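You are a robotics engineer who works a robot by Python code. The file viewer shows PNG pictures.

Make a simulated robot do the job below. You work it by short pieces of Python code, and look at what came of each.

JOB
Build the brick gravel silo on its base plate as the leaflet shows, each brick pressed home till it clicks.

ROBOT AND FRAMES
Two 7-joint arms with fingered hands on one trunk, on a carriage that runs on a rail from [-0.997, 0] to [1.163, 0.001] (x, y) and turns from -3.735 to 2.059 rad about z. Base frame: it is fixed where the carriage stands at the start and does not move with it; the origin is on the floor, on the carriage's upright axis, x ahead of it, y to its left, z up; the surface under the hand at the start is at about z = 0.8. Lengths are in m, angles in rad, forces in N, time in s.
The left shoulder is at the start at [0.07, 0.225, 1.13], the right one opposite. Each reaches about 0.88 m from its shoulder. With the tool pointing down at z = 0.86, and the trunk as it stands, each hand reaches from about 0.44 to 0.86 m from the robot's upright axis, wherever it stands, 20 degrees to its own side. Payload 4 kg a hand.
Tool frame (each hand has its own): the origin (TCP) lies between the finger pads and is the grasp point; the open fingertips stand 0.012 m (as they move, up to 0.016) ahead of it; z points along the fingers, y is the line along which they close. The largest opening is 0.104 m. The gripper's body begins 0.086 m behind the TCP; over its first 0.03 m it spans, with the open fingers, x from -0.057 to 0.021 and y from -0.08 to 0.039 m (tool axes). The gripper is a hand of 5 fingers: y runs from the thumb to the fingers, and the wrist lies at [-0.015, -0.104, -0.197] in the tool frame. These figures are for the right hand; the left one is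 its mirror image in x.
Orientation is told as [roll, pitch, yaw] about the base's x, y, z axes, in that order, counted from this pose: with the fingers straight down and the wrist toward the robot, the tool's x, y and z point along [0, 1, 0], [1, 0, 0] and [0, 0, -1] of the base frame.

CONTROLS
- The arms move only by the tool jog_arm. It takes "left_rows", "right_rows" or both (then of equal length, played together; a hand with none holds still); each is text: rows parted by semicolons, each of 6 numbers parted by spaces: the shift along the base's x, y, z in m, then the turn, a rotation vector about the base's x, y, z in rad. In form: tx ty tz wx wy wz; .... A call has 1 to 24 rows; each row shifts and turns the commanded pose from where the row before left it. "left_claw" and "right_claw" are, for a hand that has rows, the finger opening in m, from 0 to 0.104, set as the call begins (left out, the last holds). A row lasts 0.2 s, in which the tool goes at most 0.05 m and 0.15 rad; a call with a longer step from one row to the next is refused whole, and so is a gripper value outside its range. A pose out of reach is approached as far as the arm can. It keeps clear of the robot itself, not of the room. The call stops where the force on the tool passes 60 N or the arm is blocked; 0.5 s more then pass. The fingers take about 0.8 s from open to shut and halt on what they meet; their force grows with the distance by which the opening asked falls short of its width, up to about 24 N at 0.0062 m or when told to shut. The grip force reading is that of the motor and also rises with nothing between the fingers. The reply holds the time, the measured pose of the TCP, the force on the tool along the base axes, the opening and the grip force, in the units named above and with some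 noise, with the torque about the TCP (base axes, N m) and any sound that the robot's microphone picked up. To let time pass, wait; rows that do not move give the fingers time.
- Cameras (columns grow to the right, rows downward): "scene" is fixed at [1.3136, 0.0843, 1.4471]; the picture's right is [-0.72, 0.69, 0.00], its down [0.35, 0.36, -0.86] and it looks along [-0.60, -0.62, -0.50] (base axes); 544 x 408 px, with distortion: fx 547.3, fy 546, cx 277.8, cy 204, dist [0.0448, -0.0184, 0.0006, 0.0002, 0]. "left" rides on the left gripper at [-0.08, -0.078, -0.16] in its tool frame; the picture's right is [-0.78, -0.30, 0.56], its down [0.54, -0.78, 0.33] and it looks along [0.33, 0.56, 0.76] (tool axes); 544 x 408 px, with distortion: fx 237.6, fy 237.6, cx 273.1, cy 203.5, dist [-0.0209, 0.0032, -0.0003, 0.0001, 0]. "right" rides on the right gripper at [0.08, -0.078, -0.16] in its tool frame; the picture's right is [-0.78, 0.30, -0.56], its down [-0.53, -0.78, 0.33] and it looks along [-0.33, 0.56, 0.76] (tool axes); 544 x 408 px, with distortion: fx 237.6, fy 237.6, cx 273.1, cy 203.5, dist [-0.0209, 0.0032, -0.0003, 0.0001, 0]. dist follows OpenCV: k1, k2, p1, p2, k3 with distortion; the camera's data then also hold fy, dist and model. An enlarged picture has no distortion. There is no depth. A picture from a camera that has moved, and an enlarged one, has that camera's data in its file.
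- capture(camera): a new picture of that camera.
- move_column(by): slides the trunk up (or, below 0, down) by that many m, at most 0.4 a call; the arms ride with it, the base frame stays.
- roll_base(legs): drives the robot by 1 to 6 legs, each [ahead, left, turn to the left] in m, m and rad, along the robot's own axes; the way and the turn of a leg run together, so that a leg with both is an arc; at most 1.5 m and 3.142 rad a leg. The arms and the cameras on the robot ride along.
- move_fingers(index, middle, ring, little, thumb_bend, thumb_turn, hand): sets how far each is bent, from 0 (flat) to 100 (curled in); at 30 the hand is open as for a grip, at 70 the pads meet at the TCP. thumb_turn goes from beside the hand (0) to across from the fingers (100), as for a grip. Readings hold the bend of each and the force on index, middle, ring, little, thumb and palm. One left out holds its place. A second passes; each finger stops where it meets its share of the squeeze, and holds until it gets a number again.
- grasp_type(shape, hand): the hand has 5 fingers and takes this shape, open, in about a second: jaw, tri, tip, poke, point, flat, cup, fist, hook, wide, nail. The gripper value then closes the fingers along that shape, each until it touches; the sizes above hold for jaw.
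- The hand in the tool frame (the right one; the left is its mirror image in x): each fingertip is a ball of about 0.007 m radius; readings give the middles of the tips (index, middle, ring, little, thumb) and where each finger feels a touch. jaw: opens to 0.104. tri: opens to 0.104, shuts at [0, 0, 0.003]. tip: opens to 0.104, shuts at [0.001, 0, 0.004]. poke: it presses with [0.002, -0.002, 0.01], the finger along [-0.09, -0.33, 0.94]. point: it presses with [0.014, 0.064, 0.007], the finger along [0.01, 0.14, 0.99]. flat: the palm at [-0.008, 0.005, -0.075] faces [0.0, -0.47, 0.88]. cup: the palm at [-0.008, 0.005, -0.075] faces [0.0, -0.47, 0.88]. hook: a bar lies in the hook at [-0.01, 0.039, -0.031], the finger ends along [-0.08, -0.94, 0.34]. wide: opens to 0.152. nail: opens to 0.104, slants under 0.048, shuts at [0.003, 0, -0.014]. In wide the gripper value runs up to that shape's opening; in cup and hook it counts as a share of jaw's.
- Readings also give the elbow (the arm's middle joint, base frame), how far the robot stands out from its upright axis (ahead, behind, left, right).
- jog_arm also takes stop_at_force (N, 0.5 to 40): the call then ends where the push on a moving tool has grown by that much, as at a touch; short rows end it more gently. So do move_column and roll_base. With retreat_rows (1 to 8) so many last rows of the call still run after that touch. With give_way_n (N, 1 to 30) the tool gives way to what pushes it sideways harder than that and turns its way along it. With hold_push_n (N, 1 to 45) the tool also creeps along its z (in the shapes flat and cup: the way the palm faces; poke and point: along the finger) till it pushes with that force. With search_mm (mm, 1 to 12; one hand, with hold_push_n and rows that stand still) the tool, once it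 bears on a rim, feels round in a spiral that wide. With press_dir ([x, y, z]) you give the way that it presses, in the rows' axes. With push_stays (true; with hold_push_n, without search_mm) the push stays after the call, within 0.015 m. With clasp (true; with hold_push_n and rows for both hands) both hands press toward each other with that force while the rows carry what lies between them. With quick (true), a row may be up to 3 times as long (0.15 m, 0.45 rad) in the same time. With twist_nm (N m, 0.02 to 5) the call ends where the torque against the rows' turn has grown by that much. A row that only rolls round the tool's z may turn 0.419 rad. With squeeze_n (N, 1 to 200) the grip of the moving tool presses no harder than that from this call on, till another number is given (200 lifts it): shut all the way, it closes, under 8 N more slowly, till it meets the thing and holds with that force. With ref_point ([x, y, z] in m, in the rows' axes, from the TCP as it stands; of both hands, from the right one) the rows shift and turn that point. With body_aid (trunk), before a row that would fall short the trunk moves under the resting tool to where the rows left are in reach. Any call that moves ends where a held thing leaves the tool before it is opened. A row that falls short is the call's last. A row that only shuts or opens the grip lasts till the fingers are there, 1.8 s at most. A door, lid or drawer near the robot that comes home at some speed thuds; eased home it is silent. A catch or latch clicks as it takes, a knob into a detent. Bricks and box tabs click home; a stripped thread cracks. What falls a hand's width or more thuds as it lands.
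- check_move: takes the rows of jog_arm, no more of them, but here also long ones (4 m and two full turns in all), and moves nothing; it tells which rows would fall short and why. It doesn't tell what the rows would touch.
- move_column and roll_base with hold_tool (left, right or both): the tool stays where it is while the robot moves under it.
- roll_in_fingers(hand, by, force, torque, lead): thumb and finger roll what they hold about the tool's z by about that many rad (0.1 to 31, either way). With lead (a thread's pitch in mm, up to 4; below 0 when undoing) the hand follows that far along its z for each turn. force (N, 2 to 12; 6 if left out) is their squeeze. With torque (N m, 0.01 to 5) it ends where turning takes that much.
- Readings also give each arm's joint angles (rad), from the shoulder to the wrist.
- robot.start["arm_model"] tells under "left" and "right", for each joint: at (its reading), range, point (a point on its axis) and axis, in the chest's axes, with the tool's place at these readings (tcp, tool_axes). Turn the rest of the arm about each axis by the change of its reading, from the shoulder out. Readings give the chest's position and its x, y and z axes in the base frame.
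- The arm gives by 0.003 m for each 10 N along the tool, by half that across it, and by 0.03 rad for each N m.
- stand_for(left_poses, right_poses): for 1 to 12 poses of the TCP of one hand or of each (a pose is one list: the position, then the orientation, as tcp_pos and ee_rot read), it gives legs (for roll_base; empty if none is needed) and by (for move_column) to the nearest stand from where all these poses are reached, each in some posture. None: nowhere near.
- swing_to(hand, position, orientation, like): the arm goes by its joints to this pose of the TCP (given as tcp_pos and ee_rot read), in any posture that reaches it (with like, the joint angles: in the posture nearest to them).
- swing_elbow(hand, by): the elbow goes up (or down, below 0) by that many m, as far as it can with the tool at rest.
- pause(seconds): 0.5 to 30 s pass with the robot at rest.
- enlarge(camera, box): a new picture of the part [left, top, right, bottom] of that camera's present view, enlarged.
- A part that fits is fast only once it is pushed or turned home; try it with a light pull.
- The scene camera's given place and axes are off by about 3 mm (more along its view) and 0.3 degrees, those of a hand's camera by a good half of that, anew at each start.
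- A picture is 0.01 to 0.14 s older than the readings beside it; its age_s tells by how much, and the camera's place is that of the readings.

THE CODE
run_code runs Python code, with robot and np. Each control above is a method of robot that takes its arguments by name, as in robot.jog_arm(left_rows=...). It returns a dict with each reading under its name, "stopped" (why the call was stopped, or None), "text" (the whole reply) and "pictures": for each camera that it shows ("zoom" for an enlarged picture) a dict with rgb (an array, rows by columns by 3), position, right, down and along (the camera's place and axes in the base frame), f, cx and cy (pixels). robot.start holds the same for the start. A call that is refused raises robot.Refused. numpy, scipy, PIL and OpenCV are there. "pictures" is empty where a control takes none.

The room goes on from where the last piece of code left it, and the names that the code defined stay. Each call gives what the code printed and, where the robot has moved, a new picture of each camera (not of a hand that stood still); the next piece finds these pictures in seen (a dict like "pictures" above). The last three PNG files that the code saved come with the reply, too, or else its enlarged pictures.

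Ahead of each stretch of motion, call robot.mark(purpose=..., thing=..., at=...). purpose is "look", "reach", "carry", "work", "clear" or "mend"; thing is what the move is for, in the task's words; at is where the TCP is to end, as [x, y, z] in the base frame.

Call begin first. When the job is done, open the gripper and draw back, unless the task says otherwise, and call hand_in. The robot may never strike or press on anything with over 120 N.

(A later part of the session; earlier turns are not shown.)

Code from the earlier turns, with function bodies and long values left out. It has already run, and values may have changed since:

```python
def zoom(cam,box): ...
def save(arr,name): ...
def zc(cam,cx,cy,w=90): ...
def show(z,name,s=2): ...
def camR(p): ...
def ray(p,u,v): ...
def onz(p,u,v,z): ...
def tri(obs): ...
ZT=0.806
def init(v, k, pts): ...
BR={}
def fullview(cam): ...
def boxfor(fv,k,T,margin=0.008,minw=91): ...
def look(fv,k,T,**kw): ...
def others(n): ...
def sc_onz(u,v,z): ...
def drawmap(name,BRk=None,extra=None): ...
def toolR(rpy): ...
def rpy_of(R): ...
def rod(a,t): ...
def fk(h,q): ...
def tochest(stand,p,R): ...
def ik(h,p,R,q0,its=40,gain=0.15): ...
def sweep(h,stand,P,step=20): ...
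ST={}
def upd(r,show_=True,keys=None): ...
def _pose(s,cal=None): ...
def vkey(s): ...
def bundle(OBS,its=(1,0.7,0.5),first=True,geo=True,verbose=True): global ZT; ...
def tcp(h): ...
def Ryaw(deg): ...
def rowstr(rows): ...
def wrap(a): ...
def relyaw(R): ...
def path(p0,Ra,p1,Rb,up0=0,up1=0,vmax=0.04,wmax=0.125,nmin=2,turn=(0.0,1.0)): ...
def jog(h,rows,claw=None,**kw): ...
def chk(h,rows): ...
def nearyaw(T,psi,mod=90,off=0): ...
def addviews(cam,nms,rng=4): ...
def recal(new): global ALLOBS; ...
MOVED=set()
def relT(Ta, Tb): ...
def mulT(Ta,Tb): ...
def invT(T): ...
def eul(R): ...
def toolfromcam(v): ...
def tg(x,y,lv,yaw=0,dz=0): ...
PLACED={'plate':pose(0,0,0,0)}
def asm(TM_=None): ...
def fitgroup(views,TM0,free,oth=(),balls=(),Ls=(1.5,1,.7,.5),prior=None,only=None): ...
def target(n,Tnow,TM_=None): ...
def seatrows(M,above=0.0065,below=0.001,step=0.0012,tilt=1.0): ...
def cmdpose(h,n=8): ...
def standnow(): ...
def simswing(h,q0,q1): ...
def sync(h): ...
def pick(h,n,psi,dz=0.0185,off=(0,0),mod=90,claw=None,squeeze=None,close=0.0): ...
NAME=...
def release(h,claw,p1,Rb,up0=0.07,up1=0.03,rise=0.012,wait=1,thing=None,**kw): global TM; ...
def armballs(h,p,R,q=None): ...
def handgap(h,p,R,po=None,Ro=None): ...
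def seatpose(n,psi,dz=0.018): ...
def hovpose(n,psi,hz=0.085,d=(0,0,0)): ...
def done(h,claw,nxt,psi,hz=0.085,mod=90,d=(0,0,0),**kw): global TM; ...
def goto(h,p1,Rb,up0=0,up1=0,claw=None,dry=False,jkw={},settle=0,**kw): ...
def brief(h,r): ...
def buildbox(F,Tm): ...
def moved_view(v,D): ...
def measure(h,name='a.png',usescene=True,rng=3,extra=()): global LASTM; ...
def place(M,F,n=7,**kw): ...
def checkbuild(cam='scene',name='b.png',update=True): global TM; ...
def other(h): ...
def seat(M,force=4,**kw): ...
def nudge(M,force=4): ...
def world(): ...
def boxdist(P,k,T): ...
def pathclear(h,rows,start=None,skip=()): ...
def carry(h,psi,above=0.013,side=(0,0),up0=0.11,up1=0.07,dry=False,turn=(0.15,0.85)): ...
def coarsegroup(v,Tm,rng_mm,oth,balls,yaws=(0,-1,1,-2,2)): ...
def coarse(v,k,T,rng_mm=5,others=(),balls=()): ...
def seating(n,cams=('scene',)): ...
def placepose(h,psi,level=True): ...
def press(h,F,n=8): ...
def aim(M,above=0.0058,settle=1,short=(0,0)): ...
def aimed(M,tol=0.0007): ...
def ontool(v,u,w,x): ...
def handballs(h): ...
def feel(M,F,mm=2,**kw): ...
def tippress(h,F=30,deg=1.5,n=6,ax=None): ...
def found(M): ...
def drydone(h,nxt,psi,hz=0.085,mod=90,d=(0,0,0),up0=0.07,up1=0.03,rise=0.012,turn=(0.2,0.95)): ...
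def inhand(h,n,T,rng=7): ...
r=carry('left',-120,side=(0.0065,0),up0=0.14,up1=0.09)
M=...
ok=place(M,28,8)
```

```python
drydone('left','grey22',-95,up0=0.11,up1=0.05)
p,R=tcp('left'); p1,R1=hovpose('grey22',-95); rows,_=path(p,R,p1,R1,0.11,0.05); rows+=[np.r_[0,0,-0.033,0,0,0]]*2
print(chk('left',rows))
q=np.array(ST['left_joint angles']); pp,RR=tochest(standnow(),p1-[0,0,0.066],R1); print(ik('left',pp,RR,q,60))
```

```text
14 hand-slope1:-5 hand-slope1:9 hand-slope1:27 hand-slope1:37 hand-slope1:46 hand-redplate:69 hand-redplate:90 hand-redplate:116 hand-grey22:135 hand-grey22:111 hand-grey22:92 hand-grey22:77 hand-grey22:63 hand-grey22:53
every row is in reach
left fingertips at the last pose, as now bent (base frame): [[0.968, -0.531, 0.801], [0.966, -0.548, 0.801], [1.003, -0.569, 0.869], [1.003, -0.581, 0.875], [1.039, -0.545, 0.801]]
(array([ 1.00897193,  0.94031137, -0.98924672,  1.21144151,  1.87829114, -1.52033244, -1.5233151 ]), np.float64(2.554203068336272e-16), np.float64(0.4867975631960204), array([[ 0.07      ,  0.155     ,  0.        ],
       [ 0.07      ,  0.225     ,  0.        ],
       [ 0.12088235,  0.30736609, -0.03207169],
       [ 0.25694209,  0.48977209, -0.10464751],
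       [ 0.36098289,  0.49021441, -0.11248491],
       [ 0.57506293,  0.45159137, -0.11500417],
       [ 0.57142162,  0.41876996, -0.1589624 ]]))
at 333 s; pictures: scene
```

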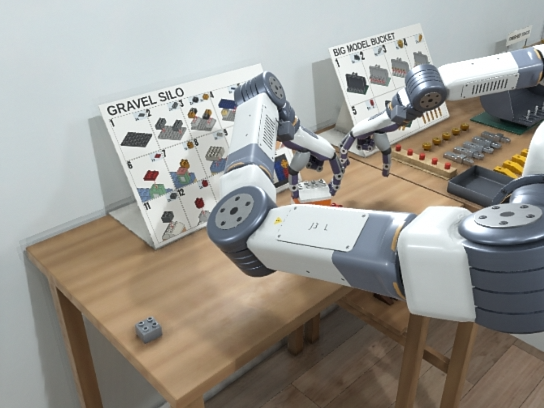

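```python
r=done('left',0.080,'grey22',-95,up0=0.11,up1=0.05)
checkbuild('scene'); seating('slope1',('scene',))
if not r['stopped']:
    ok=pick('left','grey22',-95,dz=0.019,claw=0.048)
    if ok:
        carry('left',-120,up0=0.16,up1=0.09,dry=True); p,Rb=placepose('left',-120); print(p,np.degrees(relyaw(Rb)),handgap('left',p,Rb))
```

```text
commanded minus measured mm [  1.1   0.2 -15.5] F 27.2
[336.4] left p=[ 1.0003 -0.5431  0.8849] rpy=[ -0.29  -0.06 174.58] F=[0.3, 0.7, -0.3] gap=0.0773 ff=[0.0, 0.0, 0.1, 0.1, 0.1, 0.1] stop=
   off by mm [ 0.4  0.3 -0.6] deg [0.29 0.03 0.02] q [1.009, 0.923, -0.78, 1.26, 1.805, -1.693, -1.407]
 build from scene 0.6 {'n': 2279, 'med': 0.11, 'inl': 0.77} shift mm [-0.79 -2.    0.  ] at [ 0.6155 -0.5338  0.8005] yaw 61.55 ok
   scene 0.6 {'n': 2983, 'med': 0.104, 'inl': 0.78}
 seating slope1 {'n': [238], 'med': [0.044], 'inl': [0.98]} corner heights mm [0.02, -0.04, -0.21, -0.28]
[337.8] left p=[ 1.0004 -0.5437  0.8201] rpy=[  0.34   0.06 174.58] F=[0.2, -0.2, -0.5] gap=0.0457 ff=[0.0, 0.0, 0.0, 0.1, 0.0, 0.0] stop=
   off by mm [ 0.5 -0.3  0.6] deg [-0.35 -0.02  0.02]
[339.4] left p=[ 1.0002 -0.5439  0.8199] rpy=[  0.34   0.06 174.58] F=[0.4, 0.0, -0.2] gap=0.0226 ff=[12.5, 10.8, 0.0, 0.0, 23.3, 0.0] stop=
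   tips [[-0.0086, 0.0199, 0.0041], [0.0085, 0.0204, 0.0038], [0.025, -0.0068, -0.0605], [0.0366, -0.0084, -0.0659], [0.0002, -0.0202, 0.0031]] touch [[-0.008, 0.0164, 0.0045], [0.0088, 0.0158, 0.0043], None, None, [0.0002, -0.0162, 0.0031]]
   in hand 0.59 {'n': [173], 'med': [0.048], 'inl': [0.93]} [-0.8 -0.9 19.6] moved [ 1.4  0.1 -0.2] [  0.81   0.5  172.61] was 174.56
   clearance :9000 :9000 :9000 :9000 :9000 hand-redplate:182 hand-redplate:156 hand-redplate:131 hand-redplate:108 hand-slope1:85 slope1:62 slope1:48 slope2:39 slope2:21 slope2:9
   not carried
[ 0.59844845 -0.56250519  0.94167771] -116.47115530564717 0.078
at 339 s; pictures: scene, left, b.png, c.png
```

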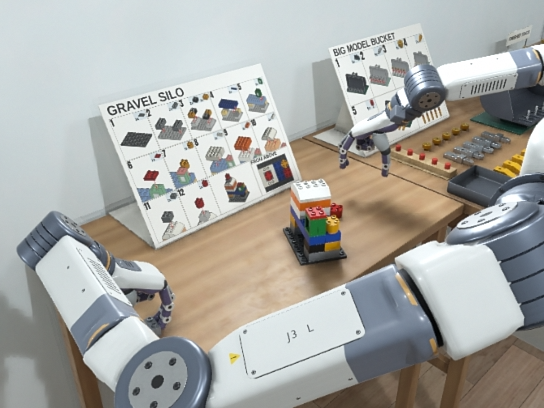

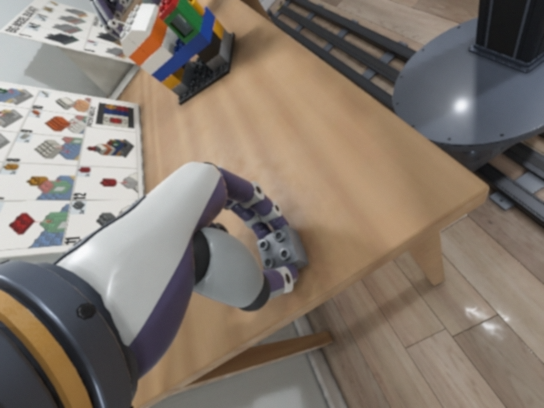

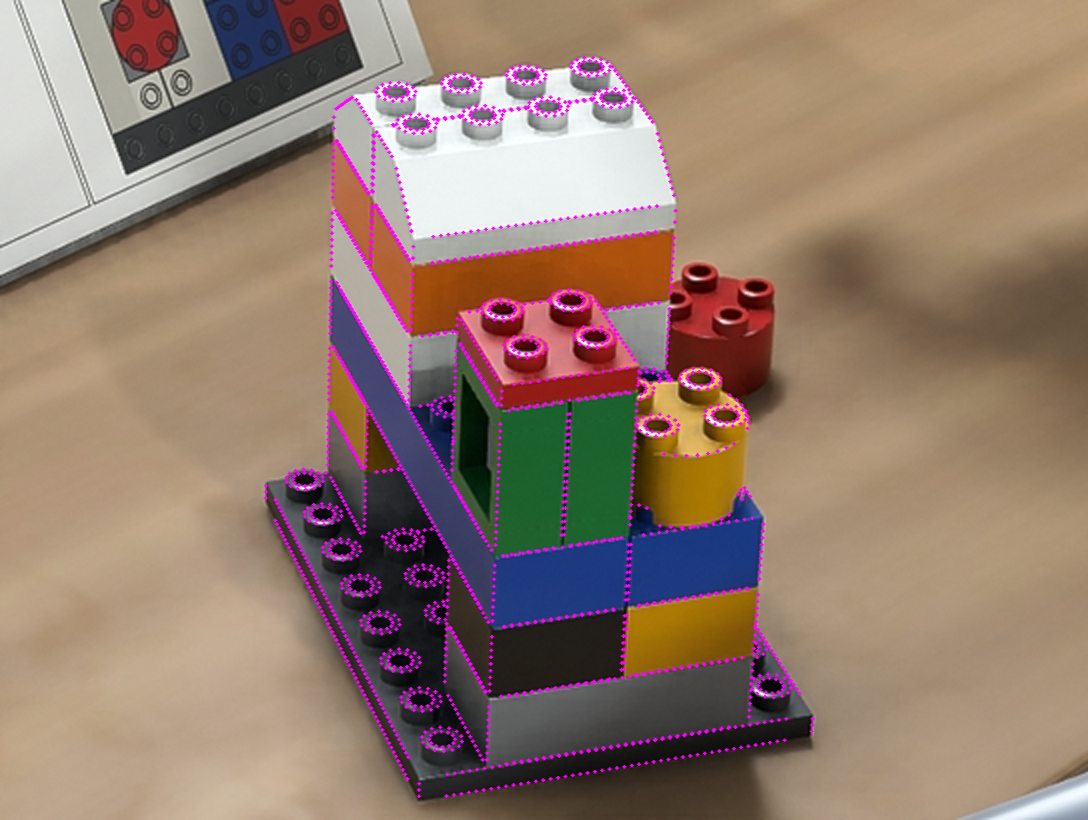

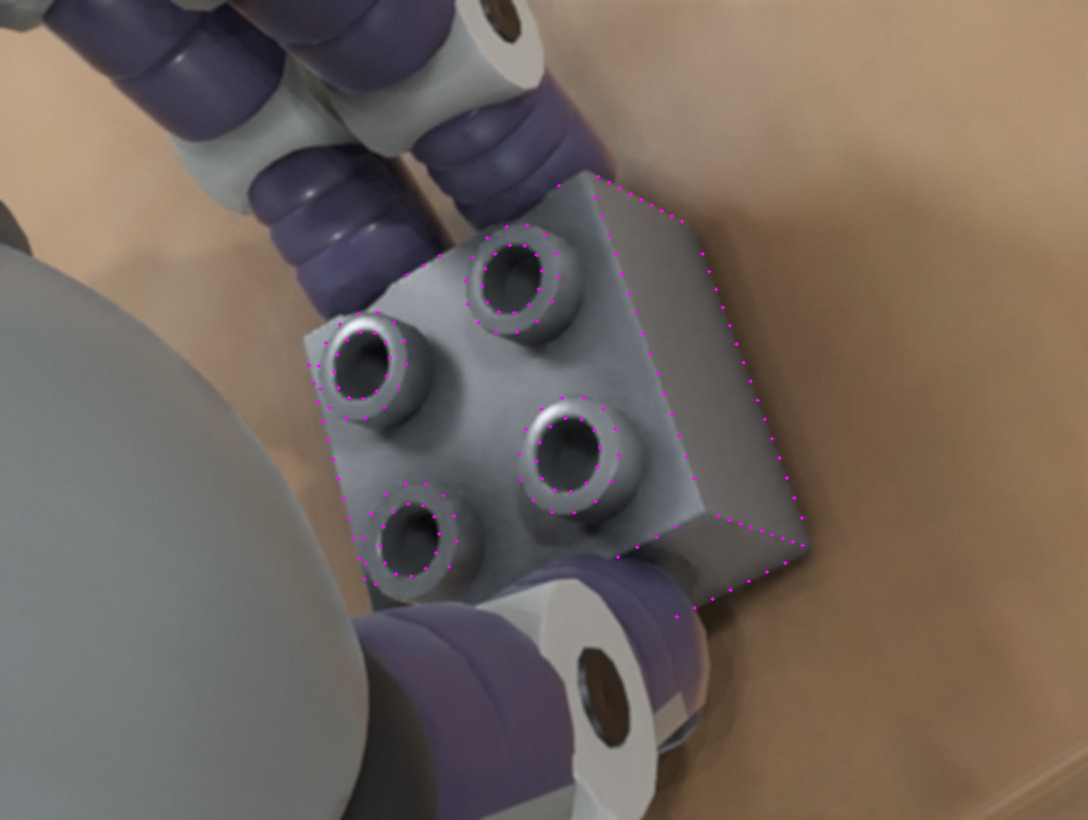

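```python
r=carry('left',-120,up0=0.15,up1=0.085)
if r is not None: M=measure('left',extra=[],rng=4)
```

```text
clearance :9000 :9000 :9000 :9000 :9000 hand-redplate:178 hand-redplate:152 hand-redplate:128 hand-redplate:105 hand-slope1:81 slope1:59 slope1:45 slope1:37 slope2:21 slope2:9
[342.9] left p=[ 0.5985 -0.562   0.9541] rpy=[ -0.34  -0.57 153.38] F=[0.8, -0.1, -0.4] gap=0.0223 ff=[13.2, 10.9, 0.1, 0.0, 24.0, 0.0] stop=
   off by mm [ 0.1  0.5 -0.6] deg [-0.05  0.21 -0.15]
   q [1.316, 0.108, -0.997, 1.077, 1.682, -1.642, -1.11] elbow [0.8927, -0.3976, 1.0569]
 brick 0.6 {'n': [157], 'med': [0.045], 'inl': [0.85]} in hand [ 3.  -1.3 19. ] | build 0.61 {'n': 3035, 'med': 0.116, 'inl': 0.74} [ 0.2 -1.  -1.5] [-0.19  0.07 61.65]
 hand to seat mm [  1.9    2.43 -14.43] deg [ 0.22 -0.17 -1.39] (along u,v [ 3.06 -0.47] )
 scene 0.05 {'n': 659, 'med': 0.153, 'inl': 0.59} 0.62 {'n': [158], 'med': [0.065], 'inl': [0.9]} differs mm [-0.02 -0.09  0.14] not used
at 343 s; pictures: scene, left, b.png, a.png
```

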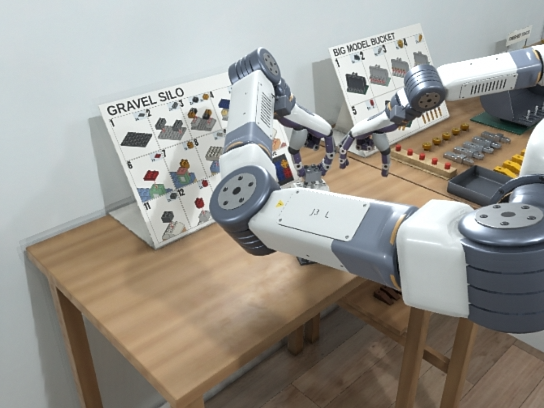

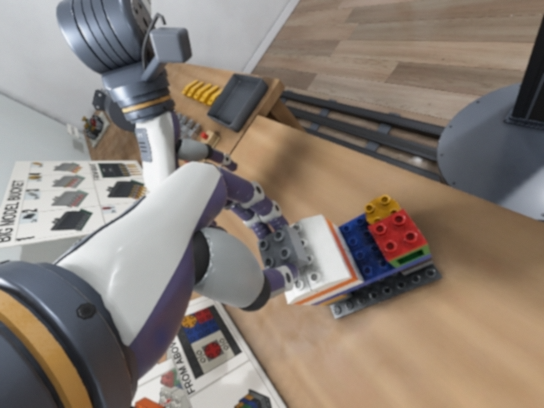

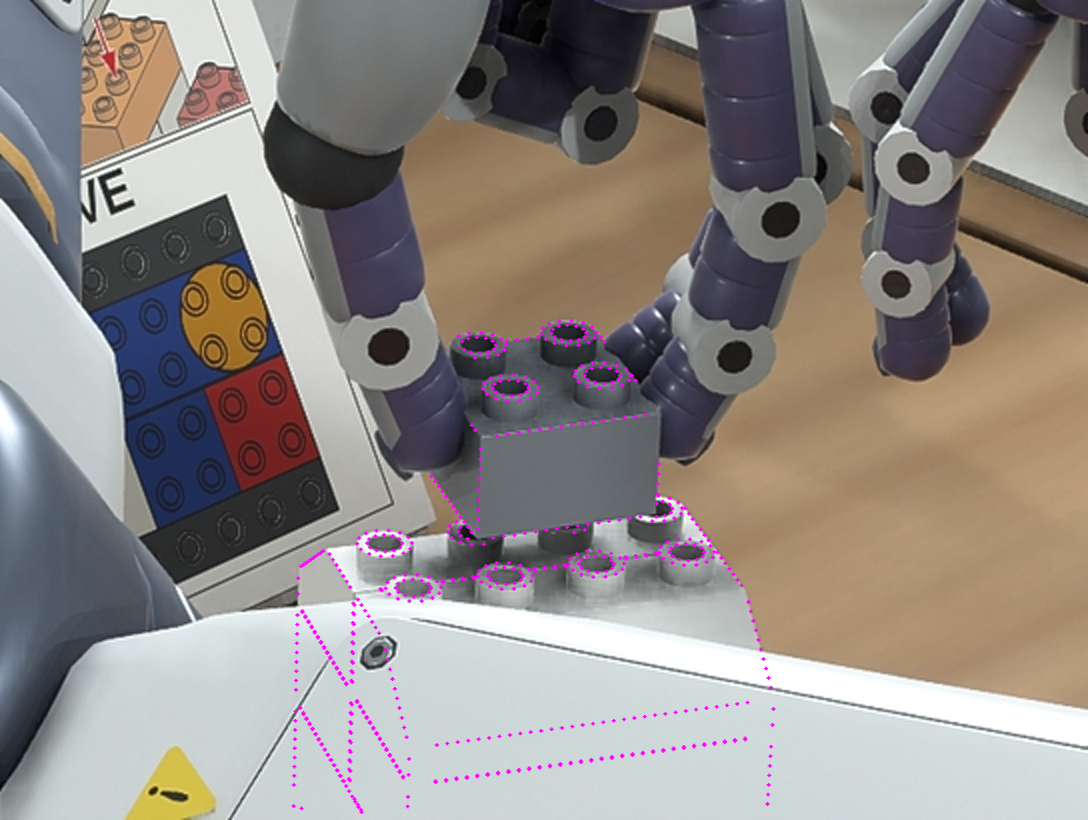

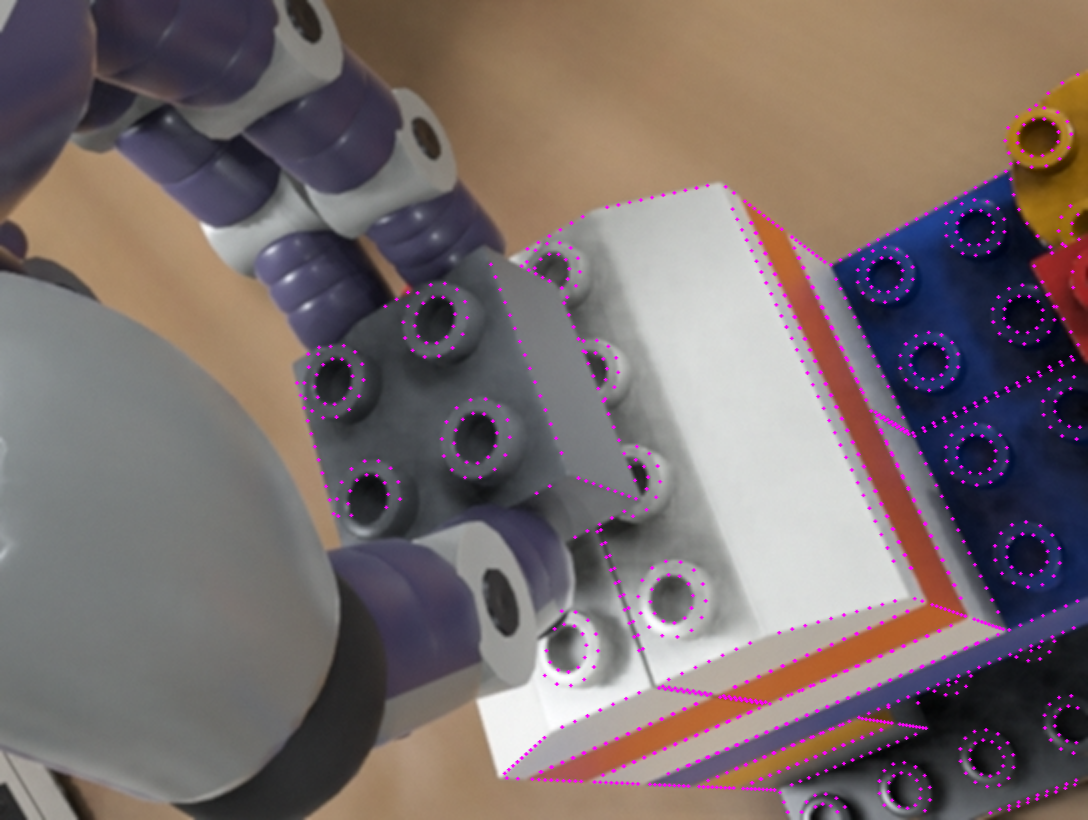

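```python
ok=place(M,20,7); print(ok)
```

```text
[345.3] left p=[ 0.6009 -0.5604  0.9439] rpy=[ -0.57  -0.34 152.35] F=[-0.4, 0.0, 0.3] gap=0.0226 ff=[13.9, 11.4, 0.1, 0.0, 25.2, 0.0] stop=stopped in row 9 (left hand): the force on the tool changed by as much as was asked; the c
 brick 0.64 {'n': [167], 'med': [0.036], 'inl': [0.86]} in hand [ 0.3 -1.2 19.6] | build 0.59 {'n': 2862, 'med': 0.117, 'inl': 0.74} [ 2.2  0.9 -0.8] [-0.2  -0.1  61.63]
 hand to seat mm [ 0.14 -0.05 -3.  ] deg [ 0.32 -0.44  0.32] (along u,v [ 0.01 -0.13] )
 scene 0.03 {'n': 508, 'med': 0.17, 'inl': 0.56} 0.68 {'n': [165], 'med': [0.068], 'inl': [0.91]} differs mm [-0.02 -0.09  0.14] not used
right failed 'NoneType' object has no attribute 'pose'
[346.8] left p=[ 0.6009 -0.5598  0.9395] rpy=[ -0.23  -0.46 152.35] F=[1.4, -3.1, 19.9] gap=0.0233 ff=[14.7, 11.2, 0.0, 0.0, 28.0, 0.1] stop= heard: click
   heard click tips [[-0.009, 0.0191, 0.004], [0.0086, 0.02, 0.0028], [0.0261, -0.0034, -0.0656], [0.0362, -0.0039, -0.0695], [0.0003, -0.0213, 0.0029]] M [-0.04, -0.05, 0.04]
 brick 0.67 {'n': [164], 'med': [0.035], 'inl': [0.86]} in hand [ 0.9 -0.3 18.8] | build 0.61 {'n': 2815, 'med': 0.12, 'inl': 0.75} [ 0.9  1.3 -1.1] [-0.16 -0.1  61.46]
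 hand to seat mm [ 0.1  -0.06  0.21] deg [-0.17 -0.15  0.38] (along u,v [-0.   -0.12] )
 scene 0.04 {'n': 523, 'med': 0.143, 'inl': 0.6} 0.63 {'n': [159], 'med': [0.069], 'inl': [0.91]} differs mm [-0.   -0.13  0.16] not used
right failed 'NoneType' object has no attribute 'pose'
True
at 347 s; pictures: scene, left, b.png, a.png
```

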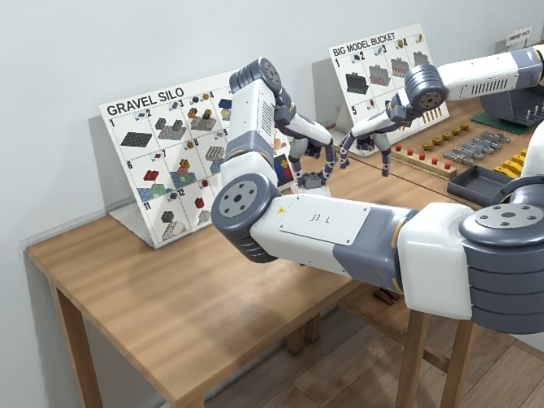

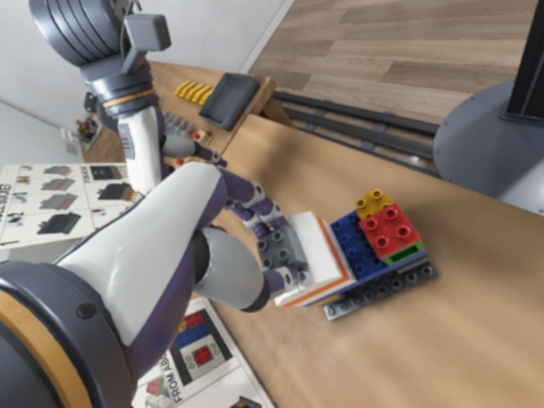

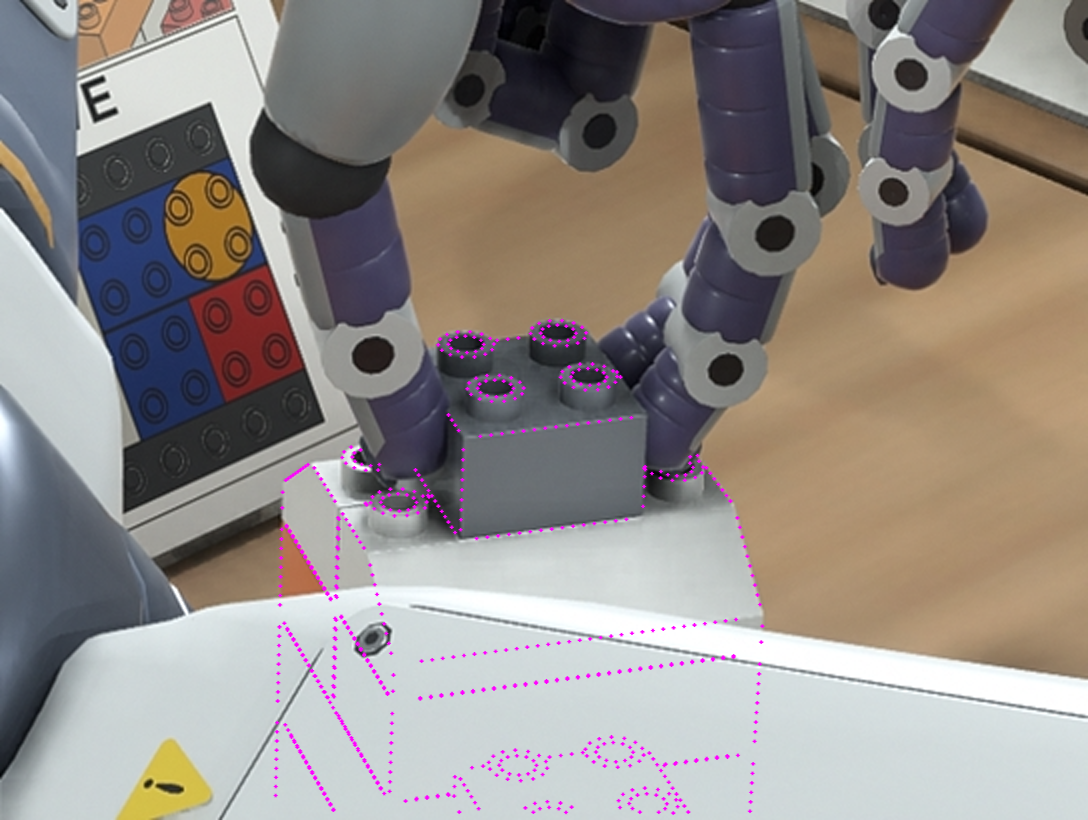

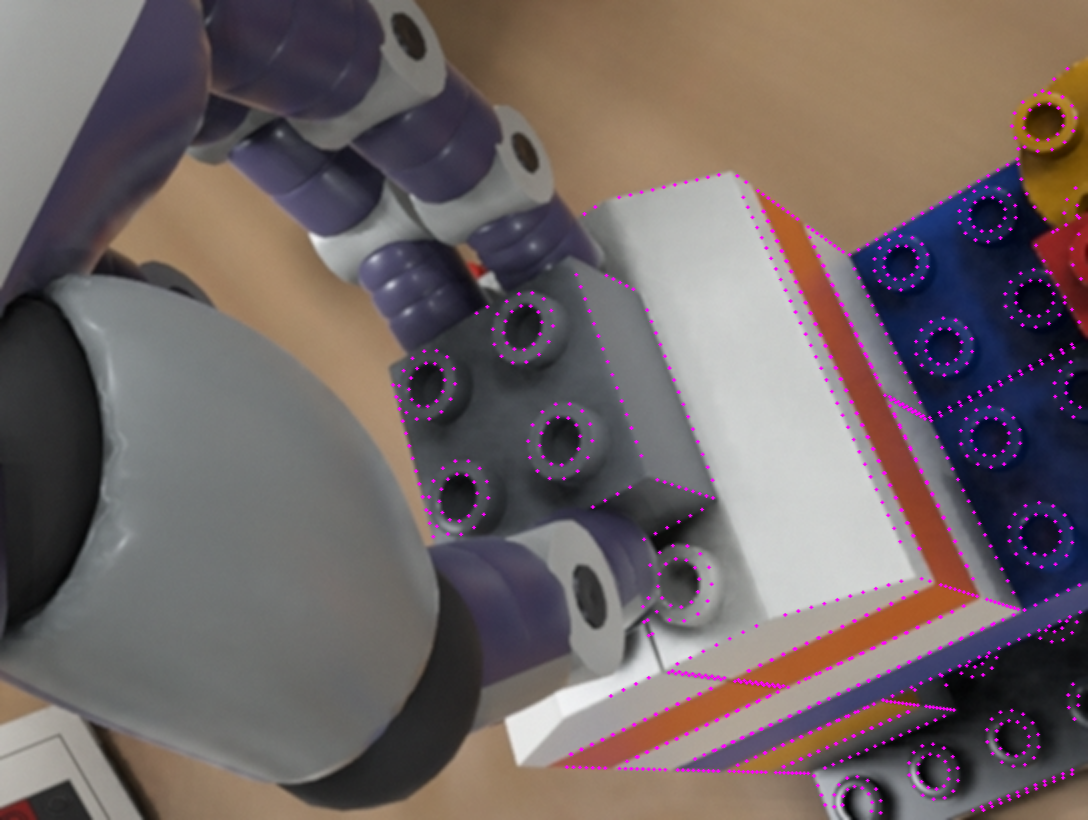

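```python
n='grey22'; PLACED[n]=relT(LASTM['Ta'],LASTM['Tt']); Ta=LASTM['Ta']; TM=(np.r_[Ta[0][:2],ZT],Rz(yawof(Ta[1])))
r=release('left',0.056,np.array([0.91,-0.53,0.94]),Ryaw(-90-90),up0=0.11,up1=0.0)
checkbuild('scene'); seating('grey22',('scene','left'))
k,T=BR['rround']; F=fullview('right'); v=look(F,k,T); T1,s=coarse(v,k,T,4,(),handballs('right')); T2,info=fit([v],k,T1,free=(0,1,5)); print(s,(T1[0]-T[0])*1e3,info,eul(T2[1]),eul(T[1]))
g=T[0]+[0,0,0.0185]; Rb=Ryaw(nearyaw(T,17)); p,R=tcp('right'); rows,Pk=path(p,R,g,Rb,0,0.075,vmax=0.03); print(pathclear('right',rows)); print(Pk.round(3))
```

```text
commanded minus measured mm [  0.1  -0.4 -11.9] F 19.9
[350.1] left p=[ 0.9097 -0.5305  0.9391] rpy=[   0.23   -0.29 -179.74] F=[-0.6, -0.7, 0.0] gap=0.0555 ff=[0.0, 0.0, 0.0, 0.0, 0.0, 0.0] stop=
   off by mm [-0.3 -0.5 -0.9] deg [-0.23  0.29  0.26] q [1.08, 0.922, -0.826, 1.548, 1.831, -1.567, -1.023]
 build from scene 0.57 {'n': 2357, 'med': 0.115, 'inl': 0.75} shift mm [ 0.32 -1.31  0.  ] at [ 0.6167 -0.5339  0.8005] yaw 61.07 ok
   scene 0.61 {'n': 2771, 'med': 0.099, 'inl': 0.8}
   left 0.6 {'n': 2693, 'med': 0.176, 'inl': 0.56}
 seating grey22 {'n': [203, 191], 'med': [0.053, 0.108], 'inl': [0.94, 0.94]} corner heights mm [0.14, -0.08, 0.05, -0.17]
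0.698203005436641 [-2.24179393  0.22100457  0.27326457] {'n': [153], 'med': [0.099], 'inl': [0.91]} [   0.      0.   -163.27] [   0.      0.   -163.32]
hand-rround:74 hand-rround:64 hand-rround:52 hand-rround:41 hand-rround:27 hand-rround:22 hand-rround:22
[[ 0.404 -0.578  0.887]
 [ 0.413 -0.578  0.887]
 [ 0.433 -0.578  0.888]
 [ 0.459 -0.578  0.883]
 [ 0.481 -0.578  0.87 ]
 [ 0.495 -0.578  0.848]
 [ 0.498 -0.578  0.828]
 [ 0.499 -0.578  0.819]]
at 350 s; pictures: scene, left, b.png
```

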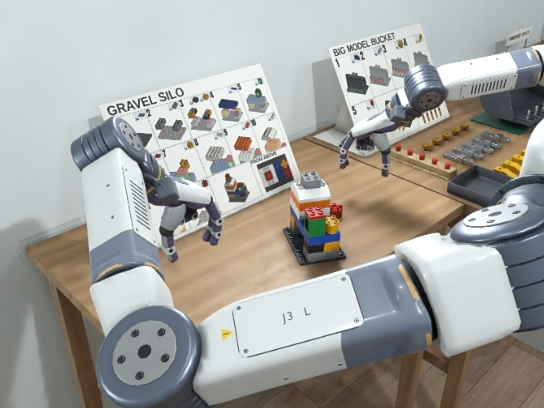

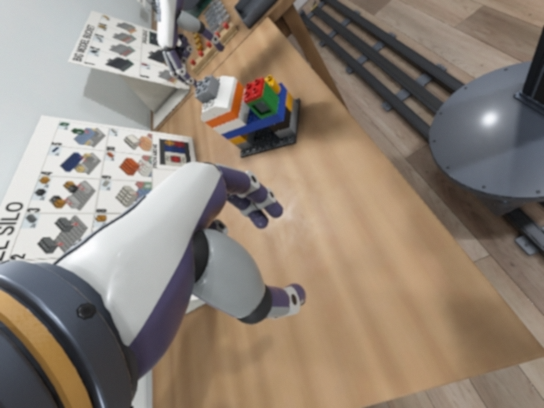

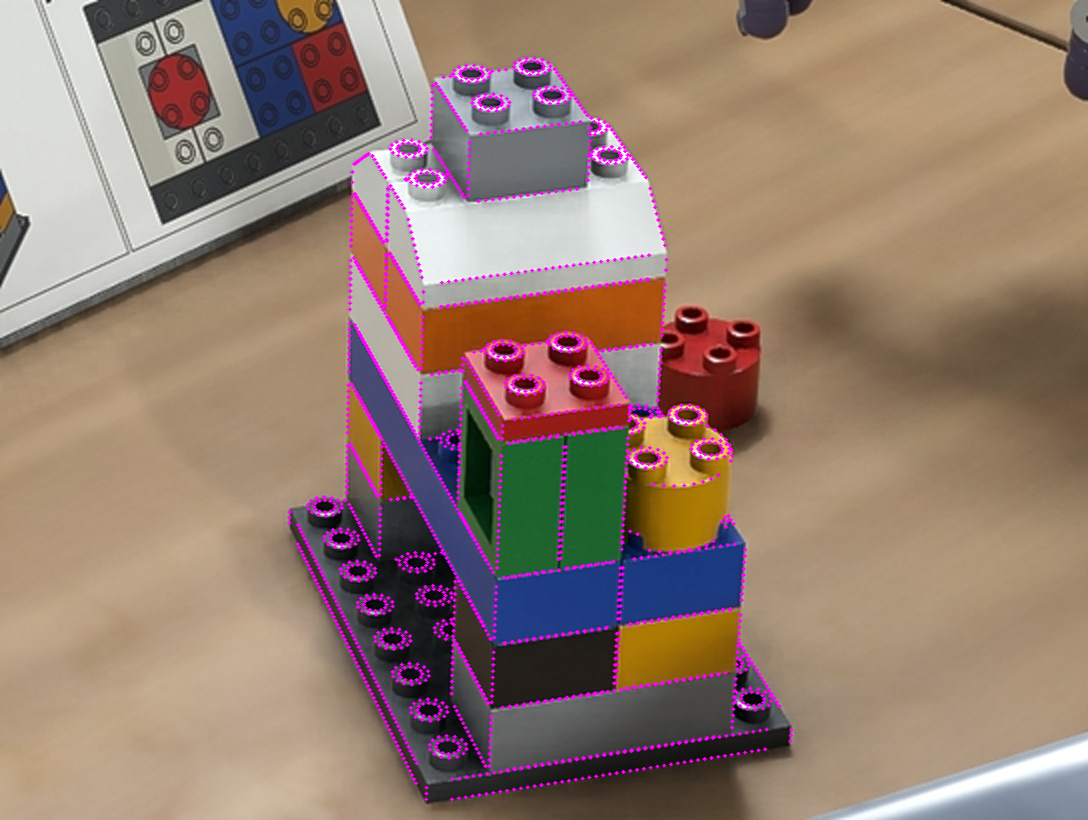

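```python
h='right'; n='rround'; k,T=BR[n]; sync(h)
robot.mark(purpose='reach',thing=NAME[n],at=g.round(3).tolist())
r=goto(h,g,Rb,up1=0.085,vmax=0.03,claw=0.048)
if r['stopped'] or abs(np.array(ST[h+'_wrist_force'])).max()>4: print('TOUCHED')
else:
    r=jog(h,[np.zeros(6)],claw=0.0,squeeze_n=18); print(ST[h+'_fingertips'],ST.get(h+'_touch')); MOVED.add(n)
    ok=inhand(h,n,T); print(ok)
    carry('right',60,up0=0.19,up1=0.07,dry=True); p,Rb2=placepose('right',60); print(p,np.degrees(relyaw(Rb2)),handgap('right',p,Rb2))
```

```text
[351.9] right p=[ 0.5005 -0.5784  0.8188] rpy=[  0.11   0.17 -73.05] F=[-0.5, 0.0, 0.2] gap=0.047 ff=[0.0, 0.0, 0.0, 0.0, 0.0, 0.0] stop=
   off by mm [ 2.  -0.7 -0.2] deg [ 0.2  -0.06  0.27]
[353.3] right p=[ 0.5002 -0.5784  0.8192] rpy=[  0.11   0.17 -73.05] F=[-0.4, 0.7, -1.0] gap=0.0262 ff=[3.4, 5.5, 0.0, 0.1, 9.2, 0.0] stop=
[[0.0082, 0.0179, 0.0044], [-0.0093, 0.019, 0.0033], [-0.0245, -0.0074, -0.0569], [-0.036, -0.008, -0.0628], [0.0004, -0.0208, 0.0031]] [[0.0052, 0.0137, 0.0041], [-0.0077, 0.0145, 0.0043], None, None, [-0.0011, -0.0171, 0.003]]
   in hand 0.64 {'n': [115], 'med': [0.045], 'inl': [0.99]} [-4.4 -0.3 17.1] moved [-2.6 -1.7  1.6] [  -0.94   -0.19 -163.61] was -163.32
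True
   clearance hand-slope2:33 hand-slope2:33 hand-orange1:34 hand-slope2:25 slope2:22 slope2:28 grey22:30 grey22:34 grey22:40 grey22:41 grey22:22 grey22:9
   not carried
[ 0.60182877 -0.5585926   0.95895125] 61.629438222764776 0.176
at 353 s; pictures: scene, right, c.png
```

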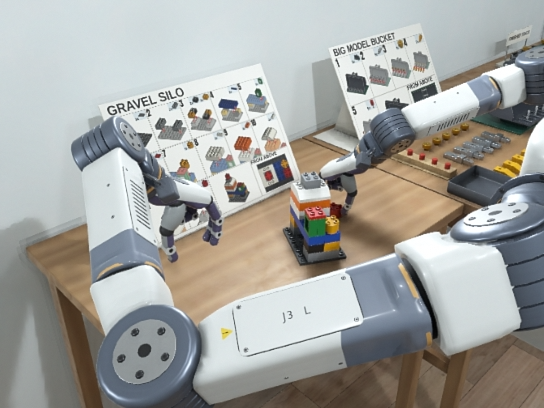

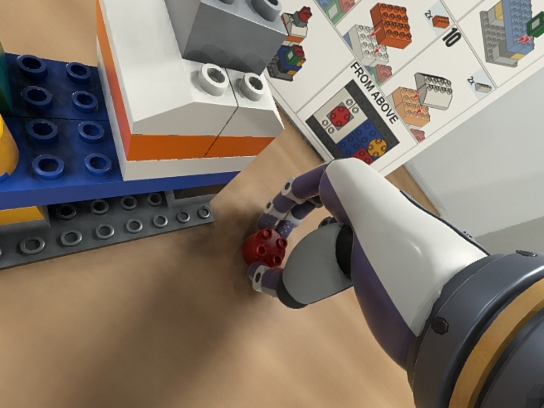

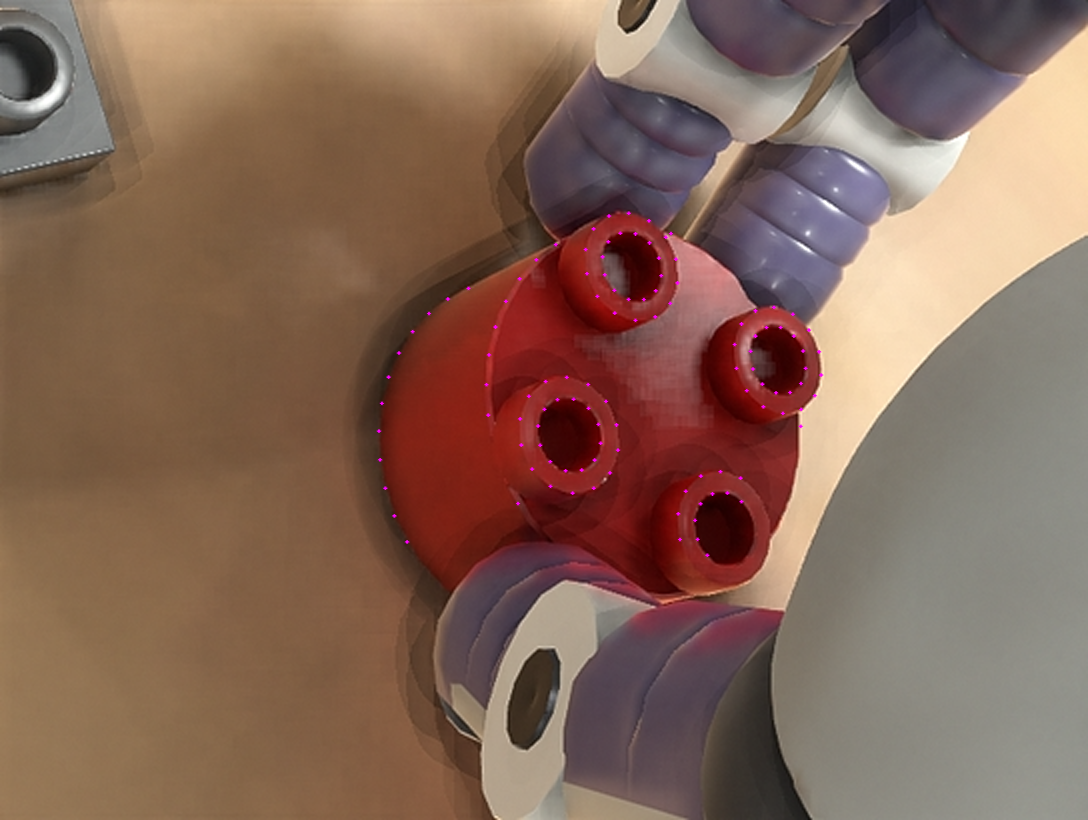

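```python
z=zoom('right',[80,60,300,225]); show(z,'c.png')
r=carry('right',60,up0=0.20,up1=0.06)
if r is not None: M=measure('right',extra=['left'],rng=4)
```

```text
clearance hand-slope2:33 hand-slope2:33 hand-orange1:35 hand-slope2:26 slope2:23 slope2:29 grey22:31 grey22:33 grey22:38 grey22:39 grey22:22 grey22:9
[356.2] right p=[ 0.6027 -0.5583  0.9724] rpy=[  0.34  -0.8  -28.53] F=[-0.2, 0.7, -0.6] gap=0.0238 ff=[6.4, 7.8, 0.0, 0.1, 13.2, 0.0] stop=
   off by mm [0.9 0.3 0.4] deg [ 0.03 -0.05 -0.16]
   q [1.674, 0.665, -1.607, 1.737, 1.649, -0.923, 0.016] elbow [0.2264, -0.3532, 1.1605]
 brick 0.7 {'n': [130], 'med': [0.029], 'inl': [0.97]} in hand [-2.3  0.6 18.4] | build 0.61 {'n': 3276, 'med': 0.072, 'inl': 0.86} [-0.6 -0.5  0.3] [-0.03 -0.   61.16]
 hand to seat mm [ -1.85  -1.75 -12.41] deg [-0.48  0.38  0.67] (along u,v [-2.43  0.79] )
 scene 0.59 {'n': 2688, 'med': 0.105, 'inl': 0.77} 0.63 {'n': [124], 'med': [0.06], 'inl': [0.83]} differs mm [ 0.03 -0.02 -0.01] used
 both to seat mm [ -1.87  -1.71 -12.39] deg [-0.41  0.39  0.67] (along u,v [-2.4   0.82] )
 left 0.58 {'n': 3000, 'med': 0.221, 'inl': 0.45} 0.59 {'n': [82], 'med': [0.189], 'inl': [0.62]} differs mm [-0.02 -0.07  0.12] not used
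at 356 s; pictures: scene, right, c.png, b.png, a.png
```

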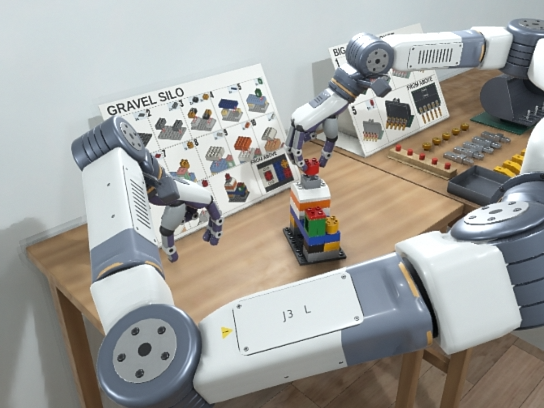

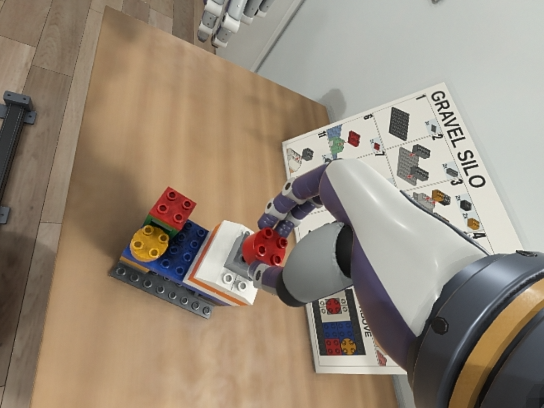

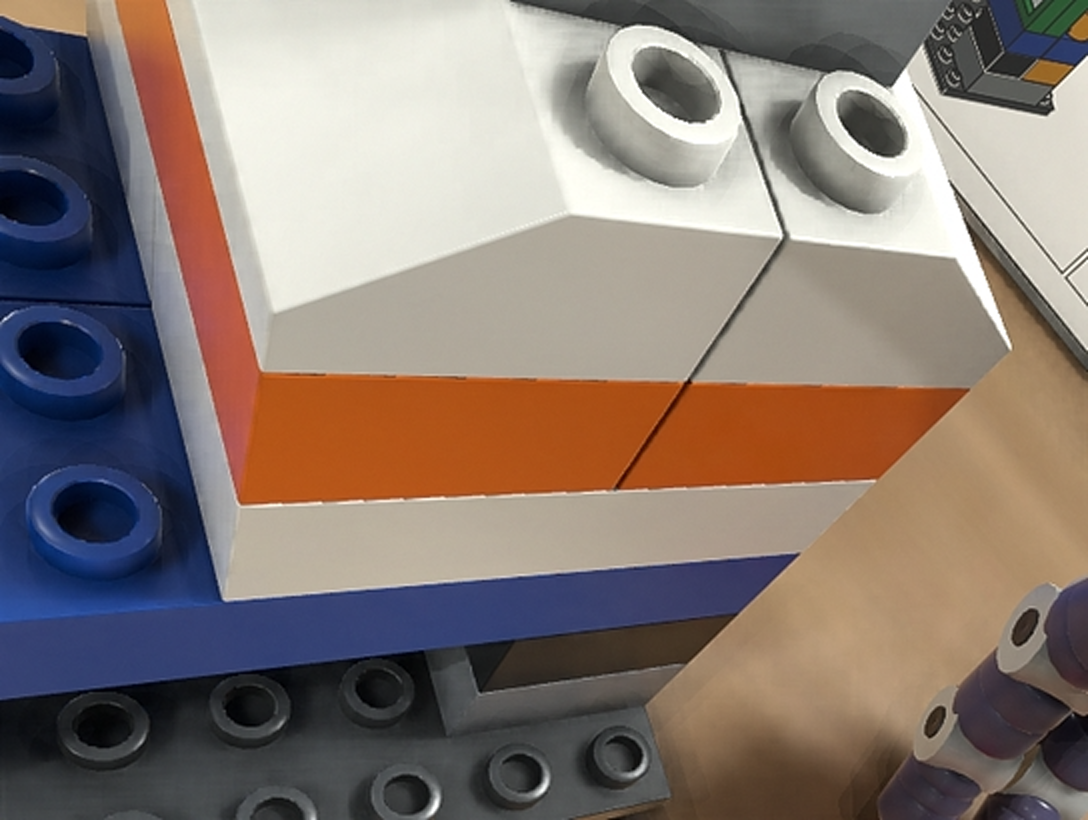

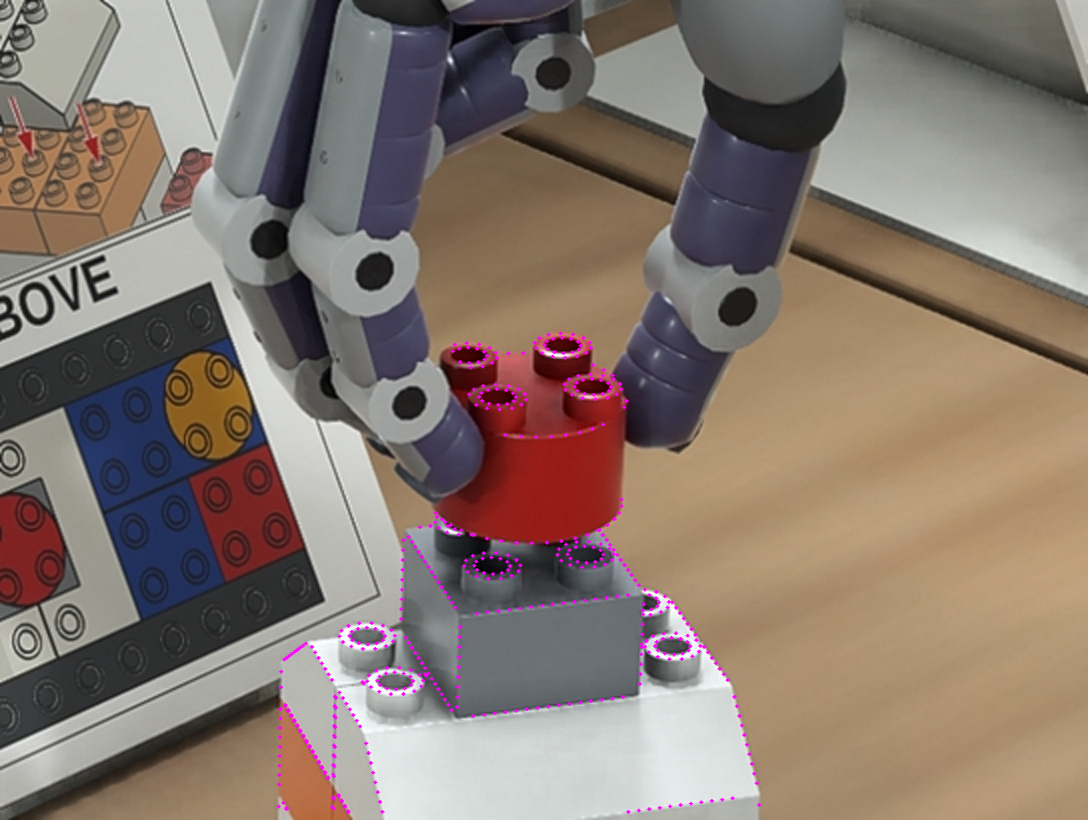

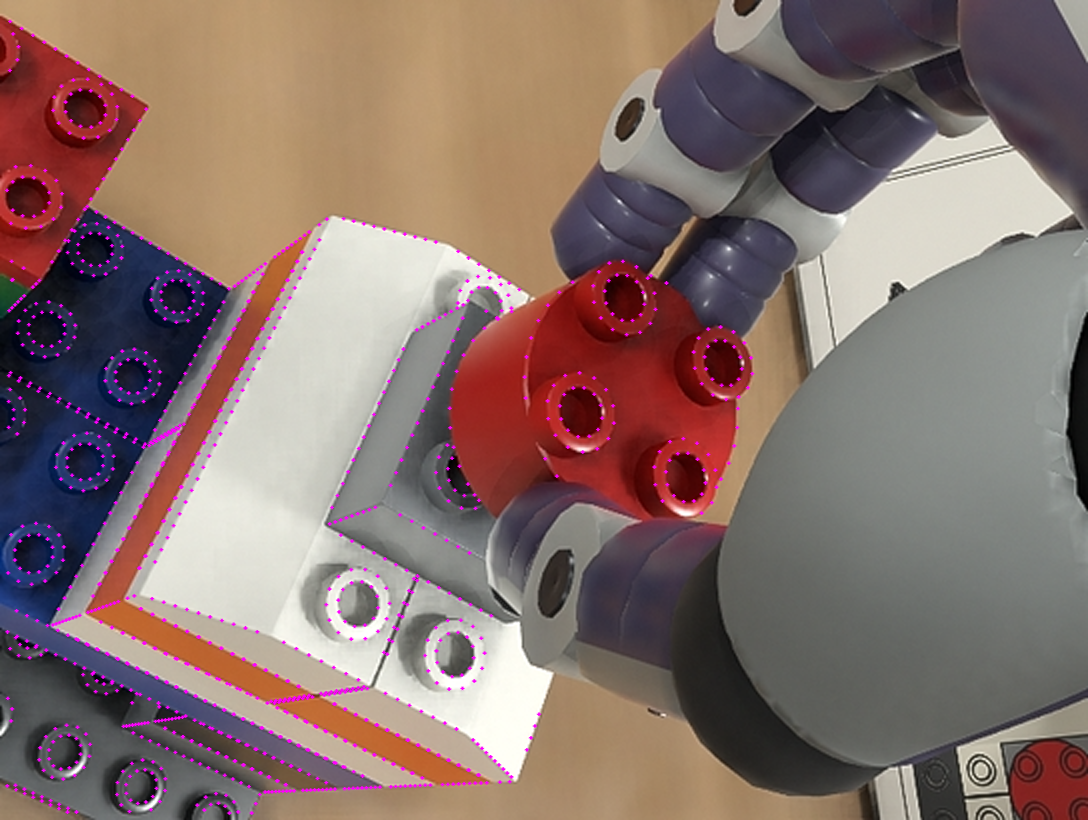

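```python
ok=place(M,19,7); print(ok)
```

```text
[358.5] right p=[ 0.6006 -0.5608  0.9628] rpy=[ -0.4   -0.63 -27.96] F=[0.1, 0.3, 1.0] gap=0.0224 ff=[6.8, 8.9, 0.0, 0.1, 16.6, 0.1] stop=stopped in row 9 (right hand): the force on the tool changed by as much as was asked; the 
 brick 0.72 {'n': [127], 'med': [0.037], 'inl': [0.95]} in hand [-0.6  1.2 18.2] | build 0.62 {'n': 3234, 'med': 0.074, 'inl': 0.86} [ 0.5 -0.   0.1] [-0.08 -0.11 61.21]
 hand to seat mm [-0.02 -0.03 -3.29] deg [ 0.3  -0.01  0.02] (along u,v [-0.05  0.01] )
 scene 0.59 {'n': 2682, 'med': 0.101, 'inl': 0.77} 0.63 {'n': [110], 'med': [0.064], 'inl': [0.84]} differs mm [ 0.04  0.01 -0.07] used
 both to seat mm [-0.07  0.02 -3.22] deg [ 0.33  0.07 -0.  ] (along u,v [-0.02  0.07] )
 left 0.59 {'n': 2970, 'med': 0.216, 'inl': 0.46} 0.55 {'n': [73], 'med': [0.203], 'inl': [0.69]} differs mm [ 0.02 -0.15  0.07] not used
[360.2] right p=[ 0.6005 -0.5593  0.9579] rpy=[ -0.69  -1.2  -28.02] F=[-0.4, -0.1, 18.1] gap=0.0228 ff=[8.1, 11.3, 0.1, 0.0, 20.7, 0.1] stop= heard: click
   heard click tips [[0.0091, 0.0179, 0.0041], [-0.0096, 0.0188, 0.0037], [-0.0256, -0.0054, -0.0653], [-0.0371, -0.0048, -0.0713], [-0.0004, -0.0203, 0.003]] M [0.01, 0.06, -0.02]
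 brick 0.69 {'n': [120], 'med': [0.032], 'inl': [0.96]} in hand [-2.8  2.2 17.5] | build 0.62 {'n': 3172, 'med': 0.077, 'inl': 0.86} [ 0.2 -1.2 -0.8] [-0.08 -0.07 61.24]
 hand to seat mm [-0.04 -0.04 -0.03] deg [ 0.1  -0.08  0.04] (along u,v [-0.05  0.02] )
 scene 0.59 {'n': 2710, 'med': 0.104, 'inl': 0.77} 0.61 {'n': [104], 'med': [0.076], 'inl': [0.79]} differs mm [-0.01  0.03 -0.02] used
 both to seat mm [-0.13 -0.07 -0.02] deg [ 0.01  0.14 -0.03] (along u,v [-0.13  0.08] )
 left 0.56 {'n': 3015, 'med': 0.206, 'inl': 0.48} 0.57 {'n': [57], 'med': [0.215], 'inl': [0.66]} differs mm [ 0.04 -0.25  0.09] not used
True
at 360 s; pictures: scene, right, b.png, a.png
```

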